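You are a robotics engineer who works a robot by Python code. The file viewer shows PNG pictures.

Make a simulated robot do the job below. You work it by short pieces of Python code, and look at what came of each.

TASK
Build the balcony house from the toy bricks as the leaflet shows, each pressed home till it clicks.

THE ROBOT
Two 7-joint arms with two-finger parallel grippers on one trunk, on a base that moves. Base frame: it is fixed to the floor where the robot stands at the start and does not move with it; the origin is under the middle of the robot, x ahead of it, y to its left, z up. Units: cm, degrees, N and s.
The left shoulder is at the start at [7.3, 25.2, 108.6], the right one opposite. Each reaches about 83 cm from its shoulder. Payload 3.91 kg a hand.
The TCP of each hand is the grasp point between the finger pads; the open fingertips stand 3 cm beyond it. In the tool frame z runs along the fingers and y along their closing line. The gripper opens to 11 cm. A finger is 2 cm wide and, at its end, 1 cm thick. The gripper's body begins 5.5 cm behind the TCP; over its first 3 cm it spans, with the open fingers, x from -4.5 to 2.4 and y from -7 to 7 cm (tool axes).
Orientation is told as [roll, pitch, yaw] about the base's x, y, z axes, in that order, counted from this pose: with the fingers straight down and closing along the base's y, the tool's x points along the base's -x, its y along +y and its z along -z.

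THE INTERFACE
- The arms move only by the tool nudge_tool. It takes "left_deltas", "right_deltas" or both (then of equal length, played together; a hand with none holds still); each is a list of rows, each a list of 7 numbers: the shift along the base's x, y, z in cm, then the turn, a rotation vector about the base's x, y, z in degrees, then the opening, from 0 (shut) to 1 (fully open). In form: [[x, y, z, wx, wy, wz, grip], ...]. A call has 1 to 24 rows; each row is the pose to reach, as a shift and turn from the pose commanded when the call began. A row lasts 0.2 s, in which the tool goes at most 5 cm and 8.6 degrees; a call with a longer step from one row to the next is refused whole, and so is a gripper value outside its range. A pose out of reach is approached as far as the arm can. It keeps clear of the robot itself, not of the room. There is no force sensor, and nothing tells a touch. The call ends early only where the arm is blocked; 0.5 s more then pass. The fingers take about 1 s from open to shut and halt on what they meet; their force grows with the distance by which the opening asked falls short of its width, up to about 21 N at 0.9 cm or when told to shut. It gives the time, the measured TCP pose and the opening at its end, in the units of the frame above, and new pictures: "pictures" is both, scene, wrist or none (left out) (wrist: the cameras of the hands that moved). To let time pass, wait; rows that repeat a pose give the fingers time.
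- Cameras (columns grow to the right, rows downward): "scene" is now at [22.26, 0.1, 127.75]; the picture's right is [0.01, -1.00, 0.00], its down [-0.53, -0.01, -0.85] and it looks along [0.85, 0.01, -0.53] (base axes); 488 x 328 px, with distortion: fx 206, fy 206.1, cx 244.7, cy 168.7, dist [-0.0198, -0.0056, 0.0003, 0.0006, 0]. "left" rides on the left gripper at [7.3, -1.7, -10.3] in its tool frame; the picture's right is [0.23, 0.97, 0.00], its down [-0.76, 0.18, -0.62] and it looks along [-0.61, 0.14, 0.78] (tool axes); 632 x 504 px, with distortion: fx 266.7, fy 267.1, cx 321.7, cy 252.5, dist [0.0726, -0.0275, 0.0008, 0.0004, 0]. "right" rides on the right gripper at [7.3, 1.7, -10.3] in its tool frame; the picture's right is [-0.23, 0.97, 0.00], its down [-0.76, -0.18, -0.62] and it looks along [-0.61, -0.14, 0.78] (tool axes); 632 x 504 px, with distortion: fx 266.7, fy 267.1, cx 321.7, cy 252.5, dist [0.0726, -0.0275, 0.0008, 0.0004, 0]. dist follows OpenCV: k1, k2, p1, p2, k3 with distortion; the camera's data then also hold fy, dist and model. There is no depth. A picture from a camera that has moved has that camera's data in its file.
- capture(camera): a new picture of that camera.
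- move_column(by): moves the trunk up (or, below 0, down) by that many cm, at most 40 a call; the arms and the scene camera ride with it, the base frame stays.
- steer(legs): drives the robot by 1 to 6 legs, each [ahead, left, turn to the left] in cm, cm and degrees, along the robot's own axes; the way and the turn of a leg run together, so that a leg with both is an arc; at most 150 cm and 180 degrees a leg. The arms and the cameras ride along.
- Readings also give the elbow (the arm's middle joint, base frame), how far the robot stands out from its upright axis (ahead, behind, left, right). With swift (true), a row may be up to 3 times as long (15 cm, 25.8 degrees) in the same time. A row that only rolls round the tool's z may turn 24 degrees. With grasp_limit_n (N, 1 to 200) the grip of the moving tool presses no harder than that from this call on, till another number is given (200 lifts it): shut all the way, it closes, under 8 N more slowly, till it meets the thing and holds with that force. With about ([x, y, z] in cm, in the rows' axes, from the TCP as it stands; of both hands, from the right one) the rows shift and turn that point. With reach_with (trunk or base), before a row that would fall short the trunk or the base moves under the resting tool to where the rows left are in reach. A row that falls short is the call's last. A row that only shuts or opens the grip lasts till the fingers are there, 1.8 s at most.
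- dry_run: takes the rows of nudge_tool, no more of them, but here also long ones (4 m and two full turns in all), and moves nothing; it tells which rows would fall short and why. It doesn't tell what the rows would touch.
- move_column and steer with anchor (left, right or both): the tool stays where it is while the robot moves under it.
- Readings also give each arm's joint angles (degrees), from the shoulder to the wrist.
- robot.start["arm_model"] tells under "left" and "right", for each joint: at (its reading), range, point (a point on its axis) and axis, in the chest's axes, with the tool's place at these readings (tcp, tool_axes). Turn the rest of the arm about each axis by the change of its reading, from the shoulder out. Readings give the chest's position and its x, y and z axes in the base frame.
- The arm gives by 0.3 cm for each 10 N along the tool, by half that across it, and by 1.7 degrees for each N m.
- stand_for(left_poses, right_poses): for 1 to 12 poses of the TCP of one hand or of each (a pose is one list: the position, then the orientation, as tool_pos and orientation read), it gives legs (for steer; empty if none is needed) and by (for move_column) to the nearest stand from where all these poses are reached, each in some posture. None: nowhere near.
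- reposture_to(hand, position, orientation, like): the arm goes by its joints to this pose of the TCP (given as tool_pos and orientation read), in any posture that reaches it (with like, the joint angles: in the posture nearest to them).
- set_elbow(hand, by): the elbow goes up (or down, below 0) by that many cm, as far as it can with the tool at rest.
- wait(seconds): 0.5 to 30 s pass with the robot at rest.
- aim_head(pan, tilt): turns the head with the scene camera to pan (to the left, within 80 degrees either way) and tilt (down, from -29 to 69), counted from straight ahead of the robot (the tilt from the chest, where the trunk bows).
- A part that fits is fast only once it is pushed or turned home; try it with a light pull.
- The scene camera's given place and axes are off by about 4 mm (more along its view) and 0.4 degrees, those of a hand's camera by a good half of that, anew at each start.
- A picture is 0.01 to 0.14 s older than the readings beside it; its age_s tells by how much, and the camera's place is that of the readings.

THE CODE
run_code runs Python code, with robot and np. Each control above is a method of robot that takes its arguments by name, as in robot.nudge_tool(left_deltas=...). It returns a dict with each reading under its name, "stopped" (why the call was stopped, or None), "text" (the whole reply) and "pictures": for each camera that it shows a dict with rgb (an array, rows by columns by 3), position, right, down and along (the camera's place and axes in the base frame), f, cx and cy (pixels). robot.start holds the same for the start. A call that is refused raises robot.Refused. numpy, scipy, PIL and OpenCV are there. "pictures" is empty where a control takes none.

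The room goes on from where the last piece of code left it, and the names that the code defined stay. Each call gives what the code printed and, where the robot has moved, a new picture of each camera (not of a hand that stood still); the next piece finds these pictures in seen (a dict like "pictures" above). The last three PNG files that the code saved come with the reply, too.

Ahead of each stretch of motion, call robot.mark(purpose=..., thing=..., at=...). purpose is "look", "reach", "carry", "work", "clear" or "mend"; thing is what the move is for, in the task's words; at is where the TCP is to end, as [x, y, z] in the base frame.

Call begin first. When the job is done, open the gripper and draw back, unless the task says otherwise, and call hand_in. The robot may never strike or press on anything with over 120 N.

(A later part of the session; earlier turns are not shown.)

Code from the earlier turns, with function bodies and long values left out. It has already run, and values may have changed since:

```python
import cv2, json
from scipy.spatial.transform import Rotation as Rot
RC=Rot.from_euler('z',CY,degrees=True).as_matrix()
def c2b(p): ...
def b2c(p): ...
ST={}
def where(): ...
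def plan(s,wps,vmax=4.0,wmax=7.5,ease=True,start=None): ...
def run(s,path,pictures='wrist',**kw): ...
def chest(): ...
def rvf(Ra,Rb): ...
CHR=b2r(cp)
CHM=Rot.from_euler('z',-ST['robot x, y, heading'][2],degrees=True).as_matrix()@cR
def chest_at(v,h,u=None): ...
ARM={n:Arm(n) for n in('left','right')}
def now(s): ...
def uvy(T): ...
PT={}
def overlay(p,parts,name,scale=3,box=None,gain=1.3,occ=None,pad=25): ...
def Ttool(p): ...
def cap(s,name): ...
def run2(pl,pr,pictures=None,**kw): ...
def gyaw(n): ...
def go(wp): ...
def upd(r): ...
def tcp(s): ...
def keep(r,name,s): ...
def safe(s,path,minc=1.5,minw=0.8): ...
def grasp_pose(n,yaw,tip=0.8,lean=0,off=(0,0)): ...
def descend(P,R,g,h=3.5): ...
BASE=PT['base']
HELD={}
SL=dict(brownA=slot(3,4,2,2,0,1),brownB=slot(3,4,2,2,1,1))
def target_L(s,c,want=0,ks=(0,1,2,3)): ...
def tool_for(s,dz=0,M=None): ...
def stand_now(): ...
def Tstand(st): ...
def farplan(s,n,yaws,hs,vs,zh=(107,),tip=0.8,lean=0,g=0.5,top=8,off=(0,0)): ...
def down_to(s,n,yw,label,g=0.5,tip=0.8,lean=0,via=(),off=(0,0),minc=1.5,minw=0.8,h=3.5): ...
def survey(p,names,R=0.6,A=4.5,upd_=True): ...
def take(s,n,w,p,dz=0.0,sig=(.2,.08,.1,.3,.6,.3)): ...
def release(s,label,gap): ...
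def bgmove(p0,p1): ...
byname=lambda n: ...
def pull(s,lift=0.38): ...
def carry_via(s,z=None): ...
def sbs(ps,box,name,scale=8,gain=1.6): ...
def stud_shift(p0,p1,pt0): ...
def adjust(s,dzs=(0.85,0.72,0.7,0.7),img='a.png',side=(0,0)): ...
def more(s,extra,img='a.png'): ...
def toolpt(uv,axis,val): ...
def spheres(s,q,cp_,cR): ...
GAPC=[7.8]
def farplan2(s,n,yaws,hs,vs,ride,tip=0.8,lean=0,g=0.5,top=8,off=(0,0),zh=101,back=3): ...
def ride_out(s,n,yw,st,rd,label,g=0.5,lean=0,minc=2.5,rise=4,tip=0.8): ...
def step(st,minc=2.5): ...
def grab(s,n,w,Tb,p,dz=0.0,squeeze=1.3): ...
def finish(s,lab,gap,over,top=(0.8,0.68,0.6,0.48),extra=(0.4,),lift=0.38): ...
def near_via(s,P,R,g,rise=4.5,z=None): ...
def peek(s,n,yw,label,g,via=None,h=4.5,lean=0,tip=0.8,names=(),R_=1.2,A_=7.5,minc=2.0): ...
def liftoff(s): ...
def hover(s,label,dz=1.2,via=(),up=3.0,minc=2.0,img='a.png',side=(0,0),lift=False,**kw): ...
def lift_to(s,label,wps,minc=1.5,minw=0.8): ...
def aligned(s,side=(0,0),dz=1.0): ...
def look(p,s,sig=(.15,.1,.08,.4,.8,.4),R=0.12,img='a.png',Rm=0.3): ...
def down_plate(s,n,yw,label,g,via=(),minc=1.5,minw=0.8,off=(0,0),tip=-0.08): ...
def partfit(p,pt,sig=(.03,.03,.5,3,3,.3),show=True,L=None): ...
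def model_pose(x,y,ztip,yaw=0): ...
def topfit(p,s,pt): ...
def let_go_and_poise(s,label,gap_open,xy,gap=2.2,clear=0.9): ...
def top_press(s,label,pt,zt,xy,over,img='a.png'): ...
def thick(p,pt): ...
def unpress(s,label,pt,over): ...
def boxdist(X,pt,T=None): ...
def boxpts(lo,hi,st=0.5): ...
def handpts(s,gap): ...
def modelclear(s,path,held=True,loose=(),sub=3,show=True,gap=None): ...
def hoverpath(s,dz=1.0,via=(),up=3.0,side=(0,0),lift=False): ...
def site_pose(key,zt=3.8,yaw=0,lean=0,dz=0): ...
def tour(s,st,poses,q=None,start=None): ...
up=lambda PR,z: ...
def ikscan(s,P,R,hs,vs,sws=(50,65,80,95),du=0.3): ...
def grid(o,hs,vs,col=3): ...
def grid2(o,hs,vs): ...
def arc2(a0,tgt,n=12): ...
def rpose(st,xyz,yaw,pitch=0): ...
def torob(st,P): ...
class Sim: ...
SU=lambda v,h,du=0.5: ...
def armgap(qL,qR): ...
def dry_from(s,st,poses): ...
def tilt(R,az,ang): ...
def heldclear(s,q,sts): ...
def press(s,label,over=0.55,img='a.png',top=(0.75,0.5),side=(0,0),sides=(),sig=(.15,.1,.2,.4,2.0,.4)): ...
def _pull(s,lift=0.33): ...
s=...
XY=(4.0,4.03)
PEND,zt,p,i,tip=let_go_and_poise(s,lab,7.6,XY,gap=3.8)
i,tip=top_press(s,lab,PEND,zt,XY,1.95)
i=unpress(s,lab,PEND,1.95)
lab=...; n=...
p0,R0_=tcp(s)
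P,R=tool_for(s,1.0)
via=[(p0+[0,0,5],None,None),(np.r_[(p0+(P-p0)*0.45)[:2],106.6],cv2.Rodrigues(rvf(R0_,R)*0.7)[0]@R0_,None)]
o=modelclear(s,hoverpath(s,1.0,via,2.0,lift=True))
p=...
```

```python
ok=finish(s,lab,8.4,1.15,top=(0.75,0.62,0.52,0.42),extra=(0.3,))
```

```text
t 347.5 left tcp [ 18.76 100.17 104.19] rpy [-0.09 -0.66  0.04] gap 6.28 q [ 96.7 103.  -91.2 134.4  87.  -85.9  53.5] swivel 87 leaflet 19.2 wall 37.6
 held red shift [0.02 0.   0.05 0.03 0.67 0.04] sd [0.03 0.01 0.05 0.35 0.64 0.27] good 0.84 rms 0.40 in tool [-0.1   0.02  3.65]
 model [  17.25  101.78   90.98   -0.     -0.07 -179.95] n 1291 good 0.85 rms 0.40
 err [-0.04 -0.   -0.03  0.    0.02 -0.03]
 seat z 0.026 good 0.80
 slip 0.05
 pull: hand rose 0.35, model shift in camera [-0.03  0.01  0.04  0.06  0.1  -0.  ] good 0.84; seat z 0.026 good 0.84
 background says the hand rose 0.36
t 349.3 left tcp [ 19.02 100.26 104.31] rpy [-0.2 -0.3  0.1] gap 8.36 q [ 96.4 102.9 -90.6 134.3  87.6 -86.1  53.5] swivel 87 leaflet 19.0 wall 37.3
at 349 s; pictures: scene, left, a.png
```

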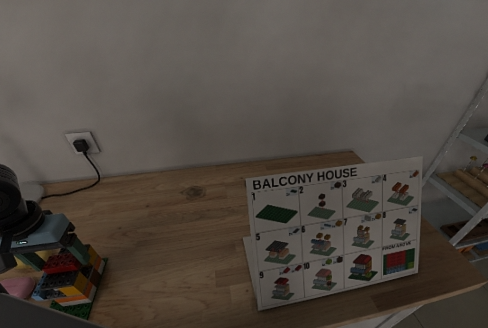

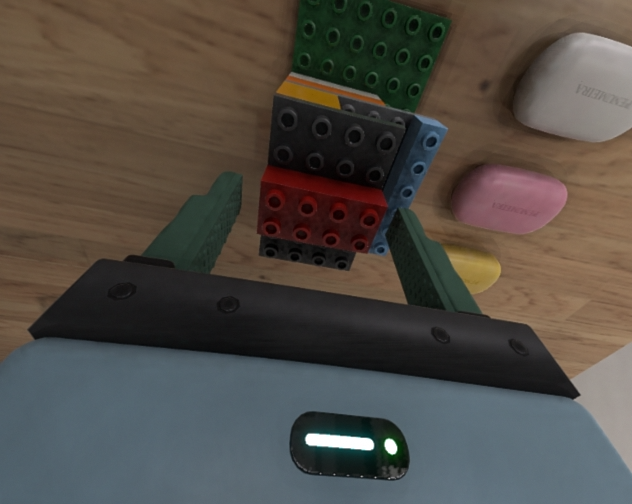

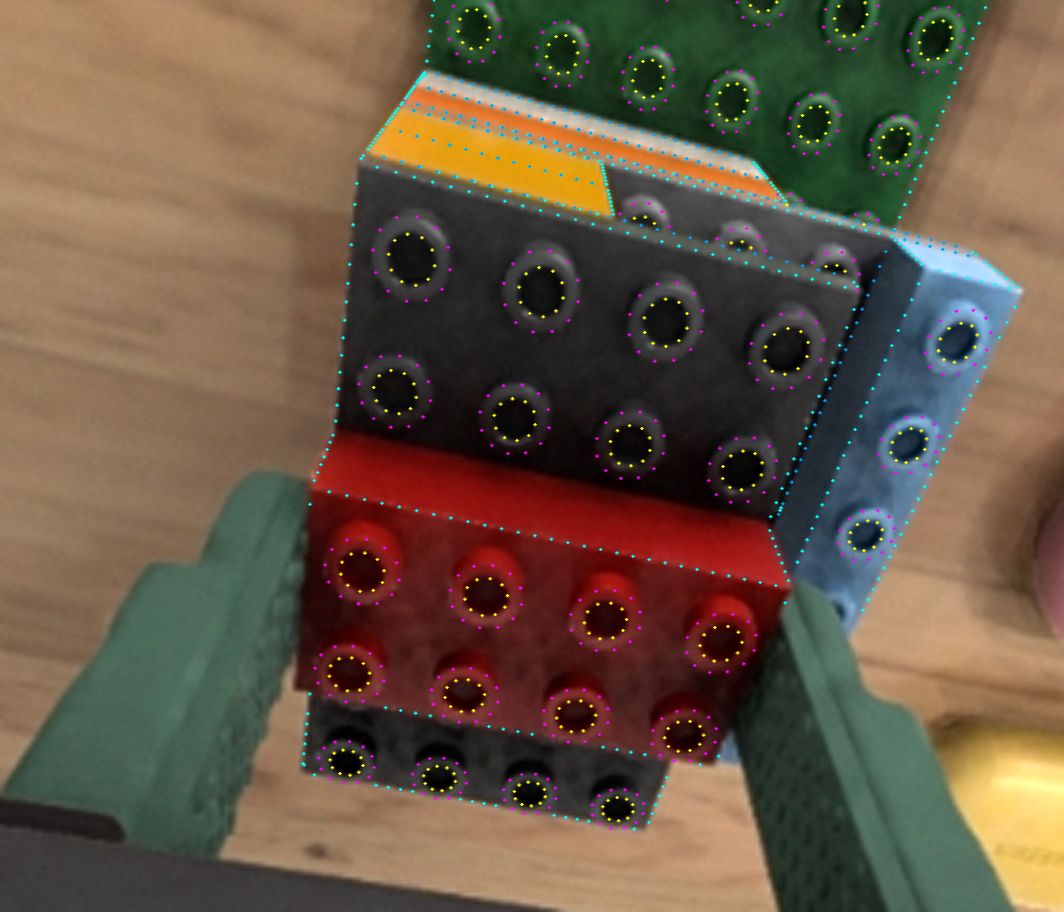

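```python
GAPC[0]=9
hs=list(range(-90,-29,10));vs=list(range(18,79,6))
for yw,ln in((-111,0),(-111,15),(-111,25)):
    P,R=grasp_pose('slopeA',yw,0.3,ln);print('slopeA left',yw,ln);grid2(ikscan('left',P,R,hs,vs,sws=(45,60,70,80,90),du=1.0),hs,vs)
hs=list(range(-40,41,10));vs=list(range(18,67,6))
for yw,ln in((-82.5,0),(-82.5,-10)):
    P,R=grasp_pose('slopeB',yw,0.3,ln);print('slopeB right',yw,ln);grid2(ikscan('right',P,R,hs,vs,sws=(70,80,90),du=1.0),hs,vs)
```

```text
slopeA left -111 0
           18       24       30       36       42       48       54       60       66       72       78
 -90        .        .  2.6/70   2.3/70   2.4/70   2.2/70   0.2/80   0.1/80   1.6/70   2.2/60   1.7/45 
 -80  1.2/60   1.6/70   2.6/70   2.3/70   2.3/70  -2.7/90   1.9/70   3.2/60   2.3/60   2.1/45         .
 -70  0.4/70   2.4/70   2.5/70  -0.2/80   2.0/70   1.8/70   3.3/60   2.6/60   1.9/45         .        .
 -60  1.0/70  -0.7/80  -0.6/80   2.2/70   4.1/60   3.6/60   3.5/45   1.5/45         .        .        .
 -50 -0.9/80   2.5/70   4.0/60   4.1/60   3.5/60   3.0/45   1.2/45         .        .        .        .
 -40  1.1/70   2.8/60   3.1/60   3.0/60   2.4/45   1.0/60  -2.7/45         .        .        .        .
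 -30  1.5/60   2.0/60   2.6/45   1.9/45   0.7/45  -1.8/45         .        .        .        .        .
slopeA left -111 15
           18       24       30       36       42       48       54       60       66       72       78
 -90        .        .        .  2.4/70   2.2/70   2.3/70   2.0/70   0.1/80   1.8/70   3.2/60   2.6/60 
 -80  0.7/60   0.8/70   2.4/70   2.4/70   2.1/70   2.1/70  -0.3/80   1.6/70   2.9/60   2.2/60   0.0/45 
 -70 -0.4/70   1.8/70   2.3/70   2.3/70  -3.1/90   1.8/70   3.4/60   2.9/60   3.8/45   0.4/45         .
 -60  0.4/70   2.3/70  -0.8/80   2.0/70   1.9/70   3.6/60   3.0/60   3.9/45   0.8/45         .        .
 -50 -1.5/80  -1.1/80   2.1/70   4.2/60   3.6/60   2.9/60   3.4/45   1.0/45         .        .        .
 -40  0.8/70   3.0/60   3.7/60   3.8/60   3.9/45   2.9/45   0.9/45         .        .        .        .
 -30  1.6/60   2.4/60   2.8/60   3.1/45   2.4/45   0.7/45         .        .        .        .        .
slopeA left -111 25
           18       24       30       36       42       48       54       60       66       72       78
 -90        .        .        .  1.8/70   1.8/70   1.8/70   1.8/70   1.6/70  -0.4/90   2.8/70   3.9/60 
 -80        .  2.0/60   1.9/70   1.8/70   1.7/70   1.6/70   1.6/70   1.6/70   3.3/60   3.3/60   2.1/45 
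 -70 -1.1/70   1.0/70   1.9/70   1.7/70   1.7/70   1.4/70   1.3/70   3.0/60   2.7/60   1.8/45         .
 -60 -0.3/70   1.6/70  -1.6/80  -1.3/80   1.4/70   3.3/60   2.8/60   4.0/45   1.7/45         .        .
 -50  0.0/70  -1.9/80   1.5/70   3.6/60   3.2/60   2.6/60   4.0/45   1.7/45         .        .        .
 -40  0.1/70   2.9/60   3.8/60   3.4/60   2.8/60   3.7/45   2.0/45         .        .        .        .
 -30  1.3/60   2.3/60   2.9/60   3.5/45   3.0/45   1.6/45  -2.3/45         .        .        .        .
slopeB right -82.5 0
           18       24       30       36       42       48       54       60       66
 -40        .        .        .        .        .        .        .        .        .
 -30        .  6.5/90   5.8/90   4.7/90   3.1/90         .        .        .        .
 -20  6.7/80   6.7/80   6.7/80   6.7/70   6.2/80   4.8/80   3.1/80   0.8/80         .
 -10  6.9/80   6.8/80   6.8/80   6.7/80   6.7/90   6.3/80   4.7/80   2.9/80   0.7/80 
   0  7.2/70   7.1/70   6.9/70   6.8/70   6.7/70   6.7/90   6.0/80   4.4/80   2.5/80 
  10  7.2/70   7.1/70   7.0/70   6.8/70   6.7/70   6.7/90   6.1/80   4.4/80   2.5/80 
  20  7.4/70   7.2/70   7.0/70   6.9/70   6.7/80   6.7/70   6.1/80   4.4/80   2.5/70 
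  30  7.4/70   7.3/70   7.0/80   6.9/70   6.7/70   6.7/90   5.7/80   3.9/80   2.0/70 
  40  7.5/70   7.2/70   7.0/70   6.8/70   6.7/70   6.7/80   5.0/80   3.2/70   1.2/70 
slopeB right -82.5 -10
           18       24       30       36       42       48       54       60       66
 -40        .        .        .        .        .        .        .        .        .
 -30        .  9.4/90   8.4/90   7.0/90         .        .        .        .        .
 -20  9.6/70   9.6/80   9.6/70   9.6/70   8.9/80   7.2/80   5.1/80         .        .
 -10  9.6/80   9.6/70   9.6/90   9.6/80   9.6/80   8.9/80   7.1/80   5.1/80         .
   0  9.6/80   9.6/80   9.6/90   9.6/80   9.6/80   9.6/80   8.6/80   6.7/80   4.6/80 
  10  9.6/90   9.6/90   9.6/70   9.6/70   9.6/80   9.6/70   8.6/80   6.8/80   4.7/80 
  20  9.6/80   9.6/90   9.6/70   9.6/70   9.6/90   9.6/70   8.6/80   6.7/80   4.7/70 
  30  9.6/80   9.6/70   9.6/90   9.6/70   9.6/70   9.6/80   8.2/80   6.2/70   4.1/70 
  40  9.6/80   9.6/80   9.6/90   9.6/90   9.6/70   9.3/80   7.4/70   5.5/70   3.1/70
at 349 s; pictures: none, as the robot has not moved
```

```python
GAPC[0]=9
for yw,ln in((-111,0),(-111,12)):
    P,R=grasp_pose('slopeA',yw,0.3,ln)
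    o=ikscan('left',P,R,range(-70,-34,5),range(27,61,3),sws=(40,45,50,55,60,65),du=1.0)
    o=o[np.argsort(-o[:,3])];print(yw,ln);print(np.c_[o,ARM['left'].margin(o[:,5:]).min(1)][:14].round(1))
# right arm from the right side, for comparison
hs=list(range(10,71,10));vs=list(range(0,43,6))
for yw,ln in((-111,-15),):
    P,R=grasp_pose('slopeA',yw,0.3,ln);print('slopeA right',yw,ln);grid2(ikscan('right',P,R,hs,vs,sws=(70,80),du=1.0),hs,vs)
```

```text
-111 0
[[ -55.    39.    60.     4.2   21.7  116.1   57.  -136.6   94.3   98.4  -57.9  -25.1   10.4]
 [ -55.    45.    55.     4.2   21.7  113.7   45.8 -136.9   84.2  106.6  -56.2  -27.1   10.1]
 [ -55.    36.    60.     4.2   21.7  119.9   61.4 -140.8   98.5   96.5  -57.3  -25.3    6.2]
 [ -55.    39.    55.     4.2   21.7  120.1   54.3 -143.5   94.3  102.1  -54.1  -25.9    3.5]
 [ -55.    45.    50.     4.2   21.7  116.6   43.4 -142.7   84.2  111.   -52.9  -28.5    4.3]
 [ -55.    42.    55.     4.2   21.7  116.7   50.1 -139.9   89.5  104.3  -55.1  -26.3    7.1]
 [ -60.    48.    55.     4.2   21.7  114.7   49.  -138.2   84.2  106.6  -56.2  -25.4    8.8]
 [ -60.    45.    55.     4.2   21.7  118.1   53.3 -141.7   89.8  104.2  -55.   -24.3    5.3]
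 [ -60.    39.    60.     4.2   21.7  122.6   64.4 -143.7   99.1   96.2  -57.2  -23.     3.3]
 [ -65.    51.    55.     4.2   21.7  115.9   52.3 -139.7   84.3  106.6  -56.2  -23.7    7.3]
 [ -65.    48.    55.     4.2   21.7  119.9   56.4 -143.7   90.   104.1  -55.   -22.5    3.3]
 [ -65.    54.    50.     4.2   21.7  115.2   45.6 -142.4   77.8  113.7  -54.6  -26.9    4.6]
 [ -70.    57.    50.     4.2   21.7  116.3   48.9 -143.9   77.7  113.8  -54.6  -25.5    3.1]
 [ -50.    36.    55.     4.2   21.7  118.5   51.3 -141.5   93.9  102.3  -54.2  -28.1    5.5]]
-111 12
[[ -45.    36.    55.     4.3   20.2  116.7   49.8 -139.9   91.1  112.8  -44.9  -40.3    7.1]
 [ -45.    39.    50.     4.3   20.3  117.    43.  -143.    87.   119.7  -42.6  -42.1    4. ]
 [ -45.    39.    55.     4.3   20.2  114.1   45.6 -137.2   87.   114.5  -45.7  -39.8    9.8]
 [ -45.    33.    55.     4.3   20.2  119.6   54.  -143.2   94.8  111.3  -44.4  -41.2    3.8]
 [ -45.    42.    50.     4.3   20.3  114.5   38.9 -140.5   82.2  121.7  -43.8  -42.2    6.5]
 [ -50.    33.    60.     4.3   20.2  121.5   64.  -142.9   98.9  104.7  -47.2  -37.9    4.1]
 [ -50.    39.    55.     4.3   20.2  118.1   52.8 -141.7   91.7  112.   -44.5  -37.5    5.3]
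 [ -50.    48.    50.     4.3   20.2  112.5   37.6 -139.2   76.7  123.6  -45.1  -40.7    7.8]
 [ -50.    45.    50.     4.3   20.2  115.3   41.9 -141.7   82.4  121.2  -43.5  -39.9    5.3]
 [ -50.    45.    55.     4.3   20.2  112.4   44.3 -135.8   82.4  115.9  -46.5  -37.6   11.2]
 [ -50.    42.    55.     4.3   20.2  115.1   48.6 -138.5   87.4  113.8  -45.4  -37.3    8.5]
 [ -55.    48.    55.     4.3   20.2  113.3   47.4 -137.    82.6  115.4  -46.2  -35.5   10. ]
 [ -55.    51.    50.     4.3   20.2  113.2   40.8 -140.2   76.7  123.2  -44.9  -38.8    6.8]
 [ -55.    45.    55.     4.3   20.2  116.4   51.7 -140.1   87.7  113.2  -45.   -34.9    6.9]]
slopeA right -111 -15
            0        6       12       18       24       30       36       42
  10        .  1.3/80   2.2/80   2.4/80   2.3/80   1.9/80   1.1/80   0.2/80 
  20  1.9/80   3.2/80   3.6/80   3.6/80   3.4/80   2.8/80   2.0/80   0.9/80 
  30  3.3/80   4.0/80   4.1/80   4.1/80   3.8/80   3.1/80   2.1/80   0.9/80 
  40  4.1/80   4.1/80   4.1/80   4.1/80   4.1/80   3.2/80   2.1/80   0.7/80 
  50  4.1/70   4.1/70   4.1/70   4.1/80   4.1/80   3.0/70   1.8/80   0.2/80 
  60  4.1/80   4.1/80   4.1/70         .  4.1/80   2.8/80   1.2/80  -0.5/80 
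  70  4.1/70   4.1/80   4.1/70   4.1/70   3.7/80   2.2/80   0.4/70         .
at 349 s; pictures: none, as the robot has not moved
```

```python
def sim_elbow(S,s,sw):
    P,R=S.pose(s);ch=S.ch();q=S.q[s].copy();e0=ARM[s].fk(q[None],*ch)[2][0,3]
    pts=ARM[s].fk(q[None],*ch)[2];s0=np.degrees(ARM[s].swv(pts[:,1],pts[:,3],pts[:,5]))[0]
    for a in np.linspace(s0,sw,6)[1:]: q=ARM[s].ik(P[None],R[None],np.array([a]),ch[0],ch[1],q0=q)[0][0]
    S.q[s]=q;e1=ARM[s].fk(q[None],*ch)[2][0,3];print('   elbow',s,'by %.1f'%(e1[2]-e0[2]),q.round(0),'clear %.1f'%ARM[s].clear(q[None],*ch)[0][0]);return e1[2]-e0[2]
def to_stand(S,st,P,R):
    Mv=Tstand(tuple(S.st))@inv(Tstand(st));return ap(Mv,P[None])[0],Mv[:3,:3]@R
GAPC[0]=9
for st in((-25,45,-55),(-25,42,-55),(-25.3,48,-60)):
  for yw,sw in((69,62),(69,56)):
    print(st,yw,sw);S=Sim();p0,R0_=S.pose('left');g=grasp_pose('slopeA',yw,0.3)
    rd=to_stand(S,st,c2b([37,30,112]),g[1])
    S.move('left',[(p0+[0,0,3.5],R0_),rd],'ride');sim_elbow(S,'left',sw)
    S.walk([st]);S.move('left',[(g[0]+RC@[0.5,0.5,5],g[1]),g],'pick')
```

```text
(-25, 45, -55) 69 62
ride       left rows 16 clear 14.8 (row 11, end 16.6) wall 16.7 margin 10(j4) swivel 96 [101.  62. -84.  88.  91. -98. 150.]
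   elbow left by 11.3 [ 140.   53. -142.   88.  115.  -75.  145.] clear 22.5
           walk left clear 9.8 wall 13.3 vmin 19 | right clear 29.0 wall 68.5 vmin -9 | legs 3.3
pick       left rows 6 clear 4.2 (row 5, end 4.2) wall 18.8 margin 6(j3) swivel 54 [ 114.   46. -137.   84.  107.  -56.  153.]
(-25, 45, -55) 69 56
ride       left rows 16 clear 14.8 (row 11, end 16.6) wall 16.7 margin 10(j4) swivel 96 [101.  62. -84.  88.  91. -98. 150.]
   elbow left by 13.0 [ 143.   50. -149.   88.  120.  -71.  143.] clear 24.3
           walk left clear 10.4 wall 13.3 vmin 19 | right clear 29.0 wall 68.5 vmin -9 | legs 3.3
pick       left rows 6 clear 4.2 (row 5, end 4.2) wall 18.8 margin -0(j3) swivel 52 [ 116.   44. -141.   84.  110.  -54.  152.]
(-25, 42, -55) 69 62
ride       left rows 16 clear 14.7 (row 12, end 15.5) wall 18.3 margin 10(j4) swivel 96 [101.  67. -83.  93.  91. -99. 150.]
   elbow left by 11.9 [ 146.   56. -148.   93.  114.  -74.  144.] clear 21.8
           walk left clear 10.2 wall 14.0 vmin 19 | right clear 29.0 wall 68.5 vmin -12 | legs 3.0
pick       left rows 6 clear 4.2 (row 5, end 4.2) wall 18.8 margin 1(j3) swivel 55 [ 117.   50. -140.   89.  105.  -55.  154.]
(-25, 42, -55) 69 56
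ride       left rows 16 clear 14.7 (row 12, end 15.5) wall 18.3 margin 10(j4) swivel 96 [101.  67. -83.  93.  91. -99. 150.]
   elbow left by 13.7 [ 149.   52. -155.   93.  119.  -70.  142.] clear 23.7
           walk left clear 10.4 wall 14.0 vmin 19 | right clear 29.0 wall 68.5 vmin -12 | legs 3.0
pick       left rows 6 clear 4.2 (row 5, end 4.2) wall 18.8 margin -5(j3) swivel 52 [ 119.   49. -143.   89.  107.  -53.  153.]
(-25.3, 48, -60) 69 62
ride       left rows 17 clear 14.7 (row 13, end 15.8) wall 16.1 margin 10(j4) swivel 96 [101.  65. -84.  88.  91. -99. 152.]
   elbow left by 11.3 [ 143.   55. -146.   88.  115.  -75.  147.] clear 21.7
           walk left clear 9.6 wall 12.4 vmin 19 | right clear 29.0 wall 68.5 vmin -4 | legs 3.1
pick       left rows 6 clear 4.2 (row 5, end 4.2) wall 18.8 margin 3(j3) swivel 54 [ 115.   49. -139.   84.  107.  -56.  154.]
(-25.3, 48, -60) 69 56
ride       left rows 17 clear 14.7 (row 13, end 15.8) wall 16.1 margin 10(j4) swivel 96 [101.  65. -84.  88.  91. -99. 152.]
   elbow left by 13.1 [ 146.   52. -153.   88.  120.  -71.  145.] clear 23.5
           walk left clear 10.4 wall 12.4 vmin 19 | right clear 29.0 wall 68.5 vmin -4 | legs 3.1
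pick       left rows 6 clear 4.2 (row 5, end 4.2) wall 18.8 margin -4(j3) swivel 52 [ 116.   47. -142.   84.  110.  -54.  153.]
at 349 s; pictures: none, as the robot has not moved
```

```python
s='left';n='slopeA';lab="first red roof slope";st=(-25.2,45,-55);GAPC[0]=9
g=grasp_pose(n,gyaw(n),0.3);p0,R0_=tcp(s);S=Sim();rd=to_stand(S,st,c2b([37,30,112]),g[1])
pa=plan(s,[(p0+[0,0,3.6],R0_,None),(rd[0],rd[1],0.8)]);o=modelclear(s,pa)
if o[:,0].min()>0.7 and safe(s,pa,5):
    robot.mark(purpose="reach",thing=lab,at=list(map(float,g[0])))
    run(s,pa,pictures=None);now(s)
    S=Sim();by=sim_elbow(S,s,66)
    r=upd(robot.set_elbow(hand=s,by=float(round(by,1))));print(r['stopped']);now(s)
    wp=[(-25.3,57,-38),st];S=Sim();c=S.walk(wp);S.move(s,[(g[0]+RC@[0.5,0.5,5],g[1]),g],'pick')
```

```text
model clearance fingers [ 1.   1.6  2.8  3.3  3.8  4.2  4.6  5.   5.3  5.5  6.   7.1  8.5 10.  12.2 14.4] 
  body 7.6 held 
rows 16 leaflet 14.4 (row 11) wall 16.5 margin [68. 44. 60. 10. 68. 16. 21.] end q [102.  63. -83.  89.  91. -99. 151.] swivel 96
t 353.0 left tcp [ 39.34  89.5  111.89] rpy [  0.2   0.3 101.7] gap 8.77 q [102.1  63.1 -81.5  89.8  90.9 -99.7 150.5] swivel 97 leaflet 16.2 wall 16.6
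   elbow left by 10.8 [ 142.   55. -139.   90.  113.  -77.  146.] clear 21.8
None
t 355.1 left tcp [ 39.38  89.53 111.85] rpy [  0.3   0.2 101.7] gap 8.77 q [ 139.7   55.5 -137.8   89.2  112.2  -77.7  145.8] swivel 66 leaflet 20.9 wall 16.5
           walk left clear 9.5 wall 16.2 vmin 20 | right clear 28.9 wall 68.5 vmin -9 | legs 5.7
pick       left rows 6 clear 4.2 (row 5, end 4.2) wall 19.0 margin 10(j3) swivel 56 [ 113.   46. -136.   84.  106.  -57.  152.]
at 355 s; pictures: scene, left
```

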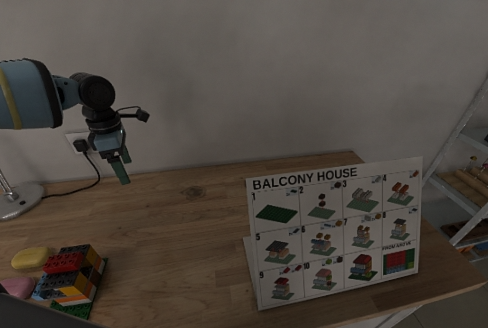

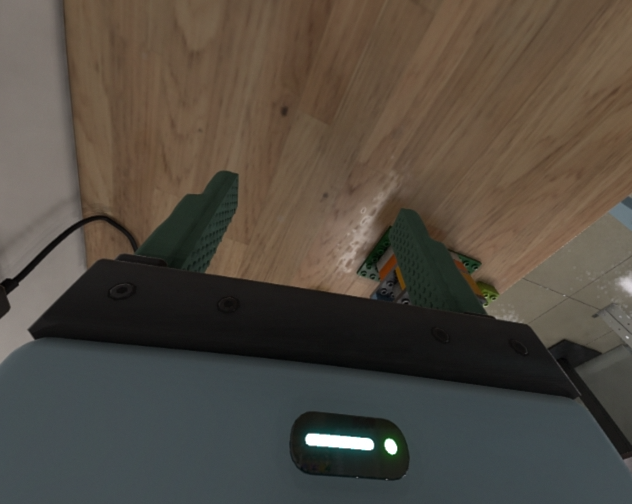

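```python
r=go(wp);print(r['stopped']);now(s)
if not r['stopped']:
    p=cap(s,'ride_slopeA');survey(p,[n],1.0,6)
    g=grasp_pose(n,gyaw(n),0.3);S=Sim();c=S.move(s,[(g[0]+RC@[0.5,0.5,5],g[1]),g],'pick')
    pa=plan(s,[(g[0]+RC@[0.2,0.2,4.2],g[1],0.78)]);pa+=[pa[-1]]
    if c[0]>3 and safe(s,pa,3.5):
        r=run(s,pa);now(s);p=keep(r,'hv_slopeA',s);survey(p,[n],1.0,6);print(uvy(PT[n]['T']));overlay(p,[PT[n]],'a.png',5,None,1.8,pad=40)
        S=Sim();c=S.move(s,[g],'pick')
```

```text
t 358.4 stand [-25.12  44.5 ] -55.3
None
t 358.4 left tcp [ 37.09  29.95 111.84] rpy [ 0.2  0.2 68.4] gap 8.77 q [ 139.7   55.5 -137.7   89.2  112.1  -77.7  145.8] swivel 66 leaflet 8.6 wall 18.1
  seen slopeA [-0.04  0.16 -0.08] good 0.81
pick       left rows 6 clear 4.2 (row 5, end 4.2) wall 19.0 margin 10(j3) swivel 56 [ 114.   48. -136.   86.  105.  -57.  153.]
rows 6 leaflet 5.1 (row 5) wall 18.7 margin [33. 73. 10. 54. 53. 39. 18.] end q [ 120.   50. -134.   89.  105.  -63.  154.] swivel 60
t 359.9 left tcp [34.18 26.25 98.53] rpy [-0.1 -0.1 68.9] gap 8.62 q [ 115.3   52.8 -125.9   88.9  100.3  -66.9  155.4] swivel 66 leaflet 4.0 wall 21.2
  seen slopeA [ 0.01 -0.06  0.08] good 0.84
[34.06 25.98 90.98 -0.   -0.   68.83]
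pick       left rows 3 clear 3.0 (row 2, end 3.0) wall 21.2 margin 17(j7) swivel 63 [ 109.   51. -127.   86.  100.  -61.  154.]
at 360 s; pictures: scene, right, left, a.png
```

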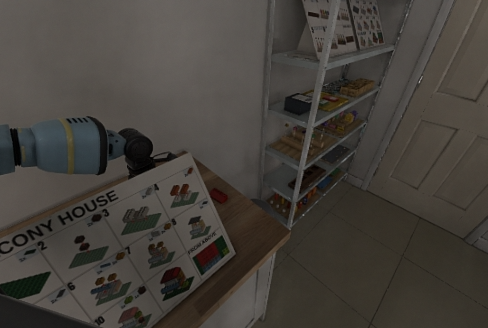

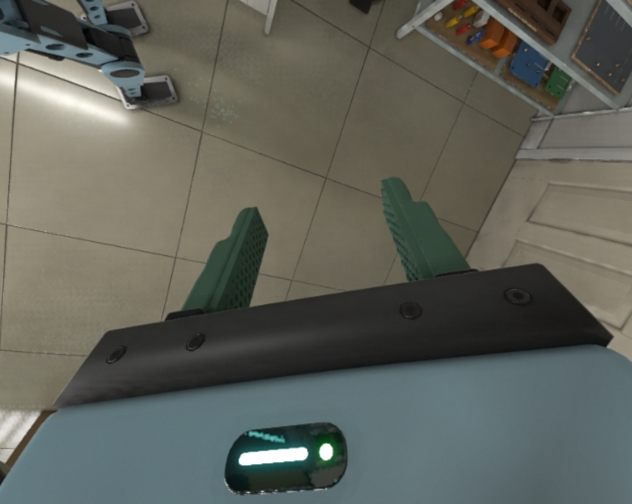

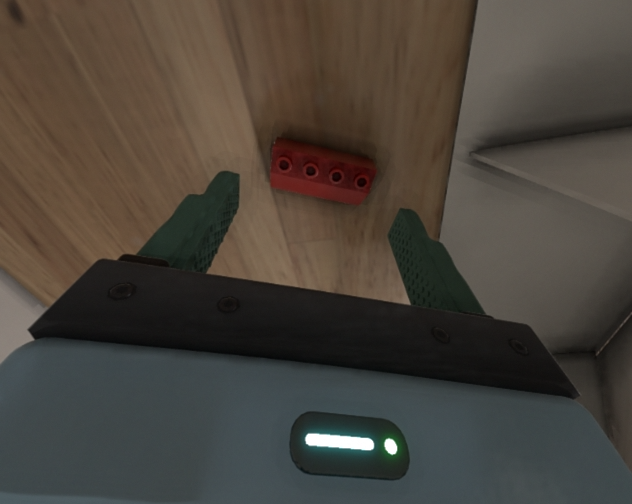

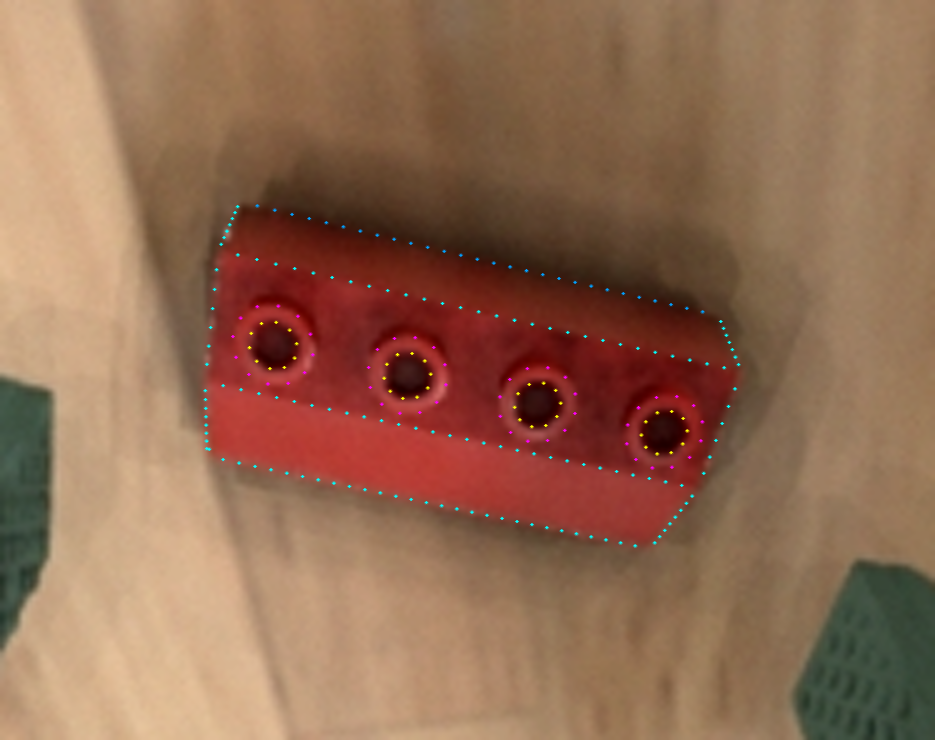

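```python
p=down_to(s,n,gyaw(n),lab,0.76,0.32,h=2.0,minc=2.4)
if p is not None and p['good']>0.6 and abs((inv(Ttool(p))@p['Tb'])[:2,3]).max()<0.35:
    pg=take(s,n,6.37,p);HELD[s]['L']=T4(Rot.from_euler('z',180,degrees=True).as_matrix(),SL['slopeL'])
    print(uvy(T4(*tool_for(s)[::-1])),uvy(BASE['T']@HELD[s]['L']))
    overlay(pg,[HELD[s]['pt']],'a.png',5,None,1.8,pad=40)
    p0,R0_=tcp(s)
    if abs(ST[s+'_finger_gap']-6.3)<0.25: p=lift_to(s,lab,[(p0+RC@[0.5,0.5,5],None,None),(c2b([37,30,112]),None,None)],minc=2.0)
```

```text
rows 3 leaflet 2.6 (row 2) wall 21.2 margin [56. 74. 20. 56. 64. 50. 17.] end q [ 110.   51. -127.   86.   99.  -62.  155.] swivel 64
t 361.0 left tcp [34.16 26.01 94.37] rpy [ 0.1  0.2 68.8] gap 8.32 q [ 107.5   52.  -122.4   86.    97.5  -63.9  155. ] swivel 67 leaflet 2.0 wall 21.1
 pre slopeA [34.03 26.04 90.99 68.99] was [34.06 25.98 68.83] good 0.84 in tool [-0.05  0.06  3.33]
 gap 6.3
 held slopeA shift [-0.02  0.    0.01 -0.06 -0.2   0.09] sd [0.03 0.02 0.05 0.27 0.42 0.23] good 0.87 rms 0.32 in tool [-0.04  0.    3.32]
[  21.99  100.23  103.9   179.94   -0.38 -179.96] [ 22.   100.24 100.58   0.     0.     0.13]
rows 8 leaflet 2.2 (row 0) wall 18.3 margin [43. 75. 25. 54. 61. 29. 17.] end q [ 127.   61. -118.   89.  103.  -86.  149.] swivel 78
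t 364.1 left tcp [ 37.08  29.91 112.09] rpy [ 0.2  0.2 68.8] gap 6.3 q [ 127.1   60.7 -118.2   89.   103.4  -86.2  148.8] swivel 78 leaflet 6.2 wall 18.2
 held slopeA shift [ 0.02  0.01 -0.04 -0.03  0.07  0.04] sd [0.03 0.02 0.05 0.27 0.4  0.22] good 0.94 rms 0.26 in tool [-0.06  0.01  3.36]
at 364 s; pictures: scene, left, a.png
```

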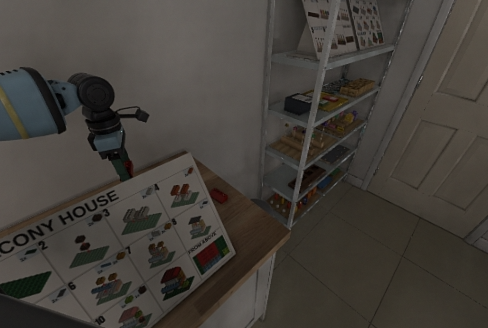

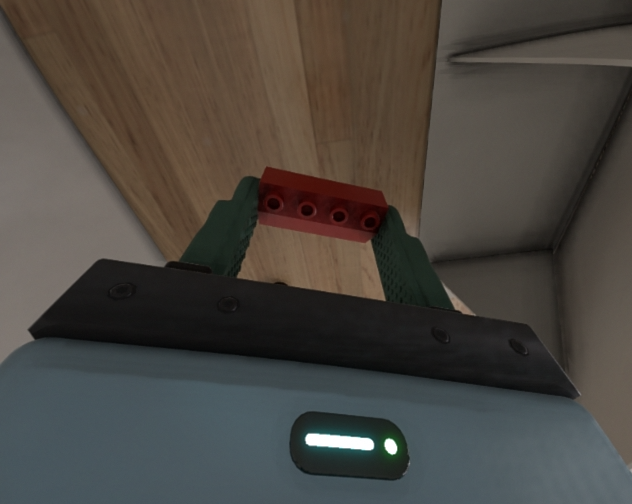

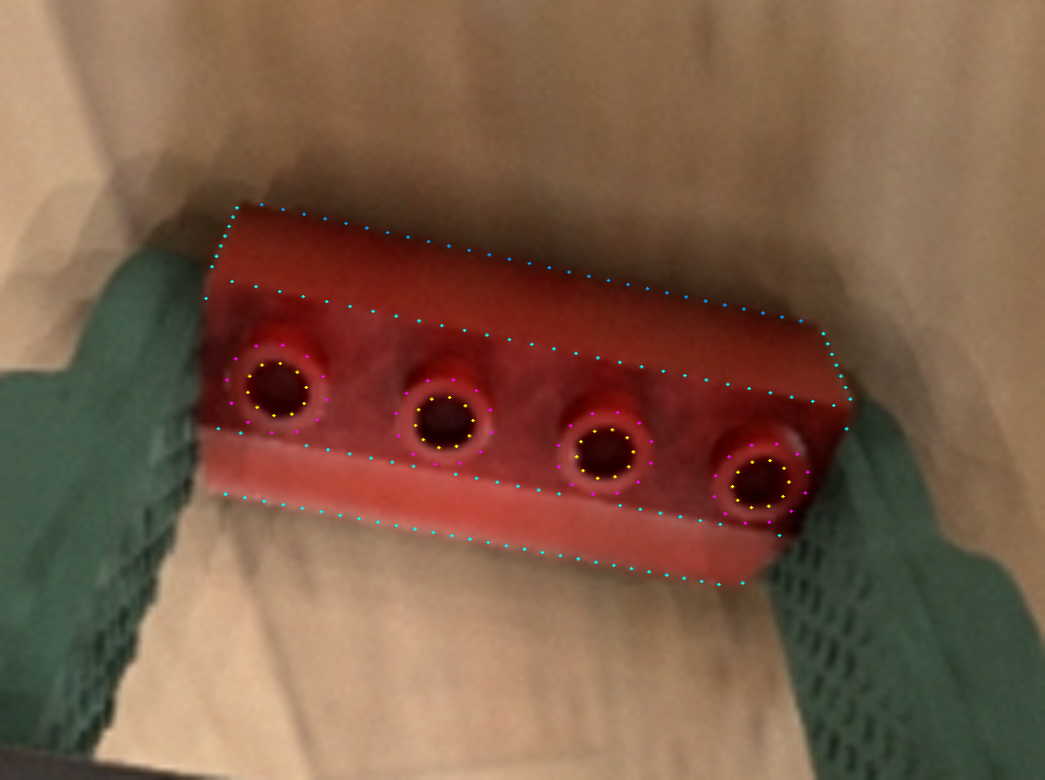

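```python
GAPC[0]=9;gB=grasp_pose('slopeB',gyaw('slopeB')-180,0.32)
for st in((-21.5,44,8),(-21.5,46,5),(-21,46,15)):
    S=Sim();wp=[(-25.5,45,-25),st];print(st);S.walk(wp)
    print('  held',heldclear('left',S.q['left'],np.vstack([arc2(stand_now(),wp[0]),arc2(wp[0],wp[1])])),b2c(S.pose('left')[0]),b2c(S.pose('right')[0]))
    ps_=[(gB[0]+RC@[-2,-3,18],gB[1]),(gB[0]+[0,0,4.2],gB[1]),gB];S.move('right',ps_)
    S.move('left',[rpose(S.st,(33,29,117),20,12)]);print('  ',dry_from('right',st,ps_)[:120])
```

```text
(-21.5, 44, 8)
           walk left clear 6.8 wall 17.4 vmin 19 | right clear 16.9 wall 44.2 vmin -21 | legs 5.7
  held 12.890561714213733 [ 19.66  92.67 113.27] [ 11.68   3.44 128.78]
           right rows 12 clear 4.4 (row 7, end 6.7) wall 29.0 margin 11(j6) swivel 76 [  97.   67. -109.   97.  -93.   70.  -58.]
           left rows 15 clear 14.3 (row 14, end 14.3) wall 34.2 margin 9(j4) swivel 84 [ 137.   67. -111.  135.   99.  -89.   86.]
   every row is in reach
(-21.5, 46, 5)
           walk left clear 6.8 wall 17.4 vmin 19 | right clear 17.4 wall 46.4 vmin -20 | legs 5.7
  held 12.890561714213733 [ 22.15  92.45 113.27] [  9.51   3.76 128.78]
           right rows 12 clear 4.4 (row 7, end 6.7) wall 29.0 margin 11(j6) swivel 76 [  97.   64. -108.   93.  -92.   70.  -63.]
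           left rows 15 clear 13.9 (row 14, end 13.9) wall 32.0 margin 9(j4) swivel 84 [ 137.   67. -111.  135.   99.  -89.   86.]
   every row is in reach
(-21, 46, 15)
           walk left clear 6.8 wall 17.4 vmin 19 | right clear 11.9 wall 39.2 vmin -20 | legs 5.7
  held 12.890561714213733 [ 13.92  99.33 113.27] [ 16.88   9.79 128.78]
           right rows 11 clear 4.5 (row 6, end 6.7) wall 29.0 margin 9(j6) swivel 75 [ 101.   81. -113.  104.  -95.   69.  -59.]
           left rows 15 clear 20.6 (row 14, end 20.6) wall 39.2 margin 9(j4) swivel 84 [ 137.   67. -111.  135.   99.  -89.   86.]
   every row is in reach
at 364 s; pictures: scene
```

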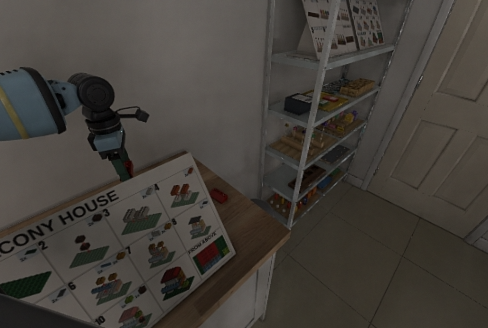

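```python
where(); print(chest()[0],chest_at(44.5,-55.3,-25.12)[0]); print(chest()[1].round(3),chest_at(44.5,-55.3,-25.12)[1].round(3))
```

```text
t 364.1 base uv [-25.11  44.48] hd -55.3 out [55.7, 28.0, 60.2, 65.0] trunk [-50.2, 1.2]
  left tcp [ 37.08  29.91 112.09] ori [0.2, 0.2, 47.2] gap 6.3 elbow [ 29.2   59.65 132.4 ] q [127.1, 60.7, -118.2, 89.0, 103.4, -86.2, 148.8]
  right tcp [-46.05  -3.26 127.85] ori [19.9, 13.6, -164.3] gap 6.66 elbow [-73.14  11.13 124.82] q [135.2, 96.8, -80.9, 120.3, -66.0, 105.6, -58.0]
[ 36.63  48.37 125.48] [ 36.32  48.54 125.7 ]
[[ 0.22  0.97  0.04]
 [-0.96  0.23 -0.17]
 [-0.17  0.    0.98]] [[ 0.22  0.97  0.03]
 [-0.96  0.23 -0.15]
 [-0.15 -0.    0.99]]
at 364 s; pictures: none, as the robot has not moved
```

```python
def rechest():
    global CHR,CHM
    x,y,h=ST['robot x, y, heading'];Rz=Rot.from_euler('z',h,degrees=True).as_matrix();c=chest()
    CHR=Rz.T@(c[0]-[x,y,0]);CHM=Rz.T@c[1]
rechest();labB="second red roof slope"
st=(-21.5,44,8);wp=[(-25.5,45,-25),st];S=Sim();c=S.walk(wp)
if c[0]>5:
    robot.mark(purpose="reach",thing=labB,at=list(map(float,gB[0])))
    r=go(wp);print(r['stopped'])
    if not r['stopped']:
        pr=cap('right','ride_slopeB');survey(pr,['slopeB'],1.0,6);gB=grasp_pose('slopeB',gyaw('slopeB')-180,0.32)
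        prr=plan('right',[(gB[0]+RC@[-2,-5.5,17],gB[1],0.78),(gB[0]+RC@[0,-0.3,4.2],gB[1],0.78)]);prr+=[prr[-1]]
        rd=rpose(stand_now(),(33,29,117),20,12);pl=plan('left',[(rd[0],rd[1],None)])
        modelclear('left',pl)
        if safe('right',prr,4) and safe('left',pl,4):
            r=run2(pl,prr,pictures='wrist');print(r['stopped']);now('left');now('right')
            p=keep(r,'hv_slopeB','right');survey(p,['slopeB'],1.0,6);print(uvy(PT['slopeB']['T']));overlay(p,[PT['slopeB']],'a.png',5,None,1.3,pad=40)
```

```text
walk left clear 6.2 wall 17.1 vmin 19 | right clear 16.1 wall 44.0 vmin -21 | legs 5.7
t 367.6 stand [-20.91  44.51] 8.0
None
  seen slopeB [ 0.1  -0.17  0.08] good 0.69
 model clearance fingers [ 6.4  6.9  7.7  8.7  9.9 11.3 12.6 14.  15.3 16.3 17.1 18.  19.  19.9 20.7] 
  body 14.6 held [ 5.9  6.4  7.2  8.2  9.4 10.6 11.8 13.1 14.3 15.5 16.5 17.5 18.6 19.7 20.6]
rows 11 leaflet 6.3 (row 9) wall 28.9 margin [ 37.  52.  40.  26.  73.  11. 105.] end q [ 103.   70. -107.   99.  -91.   76.  -60.] swivel 80
rows 15 leaflet 14.5 (row 14) wall 33.8 margin [32. 81. 29. 10. 62. 25. 26.] end q [ 138.   66. -110.  134.   99.  -90.   85.] swivel 84
None
t 371.0 left tcp [  7.65  77.95 116.87] rpy [  0.2 -12.   28.2] gap 6.3 q [ 138.6   66.6 -109.8  134.4   99.3  -90.4   85.4] swivel 84 leaflet 14.6 wall 49.1
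t 371.0 right tcp [27.13  7.47 98.66] rpy [  0.1  -0.1 -82.4] gap 8.52 q [ 103.5   70.  -106.2  100.   -91.4   76.7  -59.6] swivel 80 leaflet 6.1 wall 28.9
  seen slopeB [-0.04  0.   -0.14] good 0.93
[26.92  7.63 90.98 -0.   -0.   97.37]
at 371 s; pictures: scene, right, left, a.png
```

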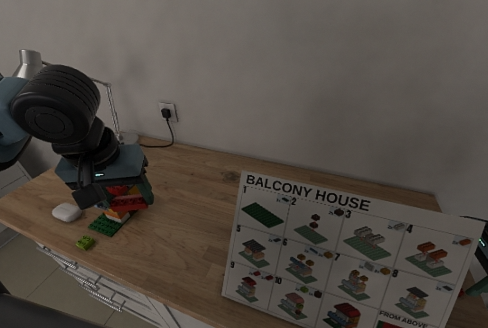

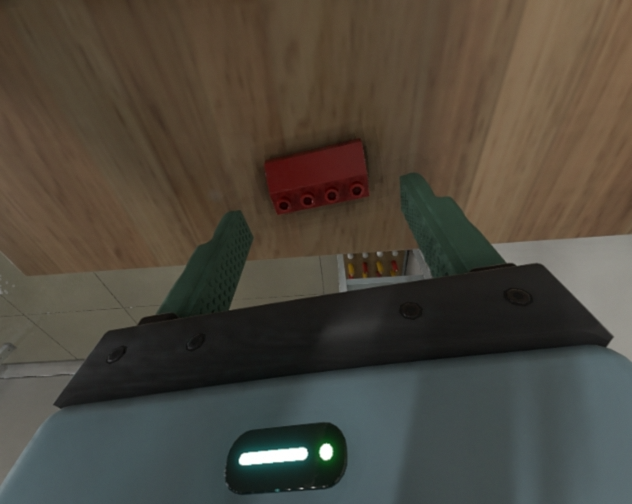

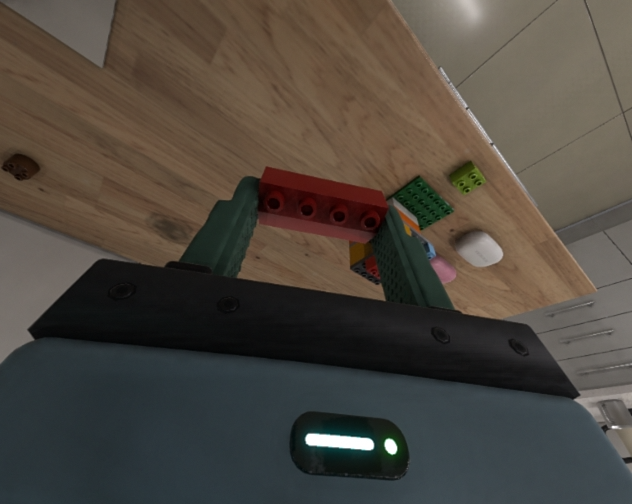

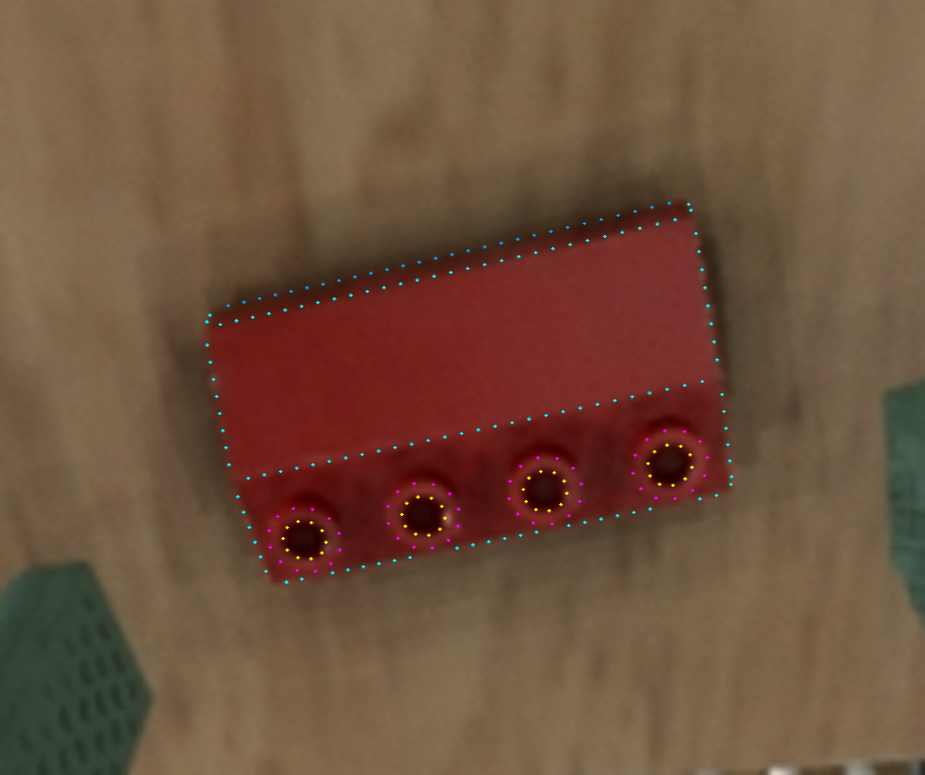

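```python
s='right';n='slopeB'
p=down_to(s,n,gyaw(n)-180,labB,0.76,0.32,h=2.0,minc=4)
if p is not None and p['good']>0.6 and abs((inv(Ttool(p))@p['Tb'])[:2,3]).max()<0.35:
    pg=take(s,n,6.37,p);HELD[s]['L']=T4(np.eye(3),SL['slopeR'])
    print(uvy(T4(*tool_for(s)[::-1])),uvy(BASE['T']@HELD[s]['L']))
    p0,R0_=tcp(s);stn=stand_now();P,R=rpose(stn,(27.5,-44.5,127),-85,0);R=tilt(R,stn[2]+35,22)
    if abs(ST[s+'_finger_gap']-6.3)<0.25:
        p=lift_to(s,labB,[(p0+RC@[0,-0.5,4.5],None,None),(p0+RC@[-2,-5.5,17],None,None),(P,R,None)],minc=4)
        if p is not None:
            rechest();wp=[(-25,70,7),(-21.5,96,7)];S=Sim();c=S.walk(wp)
            sts=np.vstack([arc2(stn,wp[0]),arc2(wp[0],wp[1])]);hc=heldclear('right',S.q['right'],sts);print(hc)
            if c[0]>5 and hc>5:
                robot.mark(purpose="carry",thing="both red roof slopes",at=list(map(float,tool_for('left')[0])))
                r=go(wp);print(r['stopped']);where()
```

```text
rows 3 leaflet 6.2 (row 0) wall 28.9 margin [ 68.  78.  39.  44.  71.  40. 113.] end q [  99.   68. -108.   98.  -93.   71.  -59.] swivel 77
t 372.0 right tcp [26.78  7.73 94.22] rpy [  0.    0.  -82.6] gap 8.35 q [  98.2   68.5 -107.4   98.6  -94.    70.9  -58.5] swivel 77 leaflet 6.6 wall 29.2
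 pre slopeB [26.9   7.68 91.01 97.46] was [26.92  7.63 97.37] good 0.86 in tool [-0.07  0.16  3.22]
 gap 6.26
 held slopeB shift [-0.02  0.02  0.02 -0.02  0.09  0.02] sd [0.03 0.02 0.05 0.28 0.54 0.24] good 0.89 rms 0.30 in tool [-0.05  0.02  3.2 ]
[  15.54  100.21  103.78  179.98    0.14 -179.89] [  15.6   100.22  100.58    0.      0.   -179.87]
rows 13 leaflet 5.6 (row 4) wall 29.1 margin [ 36.  51.  40.  23.  70.  10. 105.] end q [134.  96. -81. 121. -67. 105. -63.] swivel 119
t 376.0 right tcp [ 12.44   4.32 126.89] rpy [ 19.1  10.9 -75.4] gap 6.26 q [128.7  96.2 -75.7 120.9 -66.5 105.2 -62.4] swivel 119 leaflet 14.6 wall 43.6
 held slopeB shift [ 0.02  0.02 -0.18 -0.02  0.67  0.02] sd [0.04 0.02 0.07 0.28 0.85 0.26] good 0.60 rms 0.55 in tool [-0.07  0.03  3.38]
           walk left clear 13.4 wall 49.1 vmin 63 | right clear 9.1 wall 43.6 vmin -20 | legs 9.1
8.451048797113565
t 381.6 stand [-21.91  95.87] 6.5
None
t 381.6 base uv [-21.91  95.87] hd 6.5 out [37.1, 28.0, 61.5, 65.1] trunk [-50.0, 1.4]
  left tcp [  8.22 128.69 116.85] ori [0.3, -11.9, 5.3] gap 6.3 elbow [-13.52 151.85 133.89] q [138.8, 66.5, -109.6, 134.3, 99.5, -90.5, 85.6]
  right tcp [ 11.23  54.98 126.89] ori [18.9, 10.8, -98.5] gap 6.26 elbow [-14.45  37.41 125.27] q [128.7, 96.1, -75.7, 120.9, -66.5, 105.2, -62.3]
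at 382 s; pictures: scene, right, left
```

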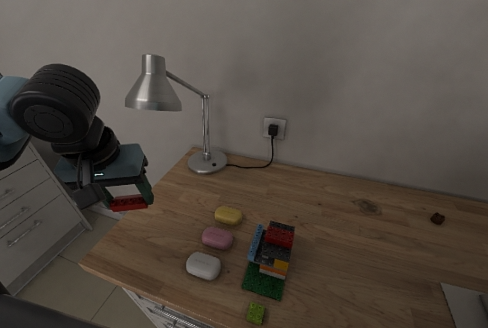

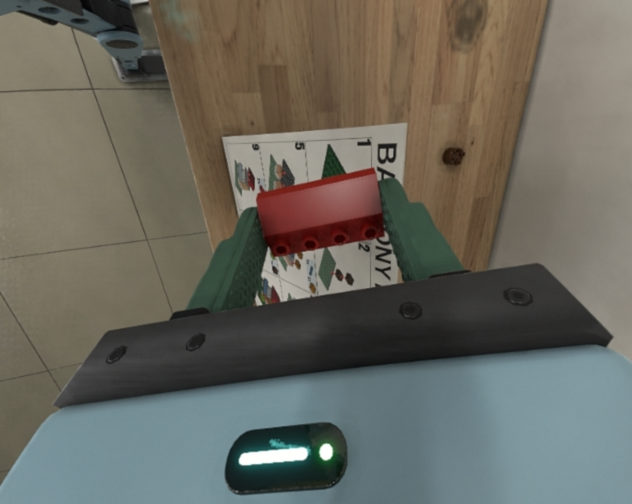

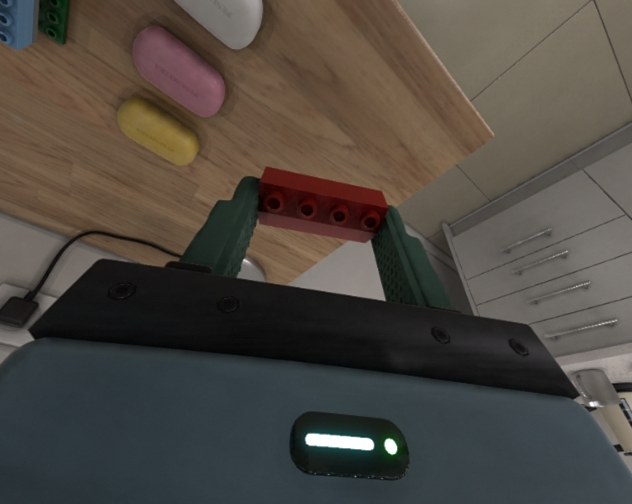

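```python
s='left';rechest();GAPC[0]=7;SIDE=(-0.42,0)
p0,R0_=tcp(s);P,R=tool_for(s,1.0);via=[(np.r_[(p0+(P-p0)*0.7)[:2],111],R,None)]
o=modelclear(s,hoverpath(s,1.0,via,3.2,side=SIDE))
if o[:,2].min()>0.3 and o[:,0].min()>0.6: p=hover(s,lab,1.0,via,3.2,side=SIDE,minc=3);print(p is not None and aligned(s,SIDE))
```

```text
model clearance fingers [22.1 19.  15.7 12.5  9.3  6.5  4.7  3.7  2.7  2.6  1.6  1.   1.   0.8  0.8  0.8] 
  body 7.5 held [22.5 19.3 16.3 13.1  9.7  6.7  4.4  3.3  2.3  2.   0.9  0.5  0.5  0.4  0.4  0.4]
rows 16 leaflet 11.2 (row 15) wall 33.1 margin [33. 32. 37. 11. 57. 27. 87.] end q [ 113.    9. -108.   88.  104.  -75.   69.] swivel 70
t 384.9 left tcp [ 22.49 100.11 104.98] rpy [-0.2  0.5  0. ] gap 6.3 q [ 113.3    9.1 -107.3   88.3  103.8  -75.4   68.9] swivel 70 leaflet 11.1 wall 33.4
 held slopeA shift [-0.01  0.   -0.01 -0.02 -0.2   0.  ] sd [0.03 0.02 0.05 0.27 0.38 0.23] good 0.95 rms 0.35 in tool [-0.05  0.01  3.36]
 model [  17.29  101.8    90.96    0.01   -0.03 -179.86] n 818 good 0.88 rms 0.40
 err [-0.29  0.09  1.09  0.33  0.03 -0.01]
True
at 385 s; pictures: scene, left, a.png
```

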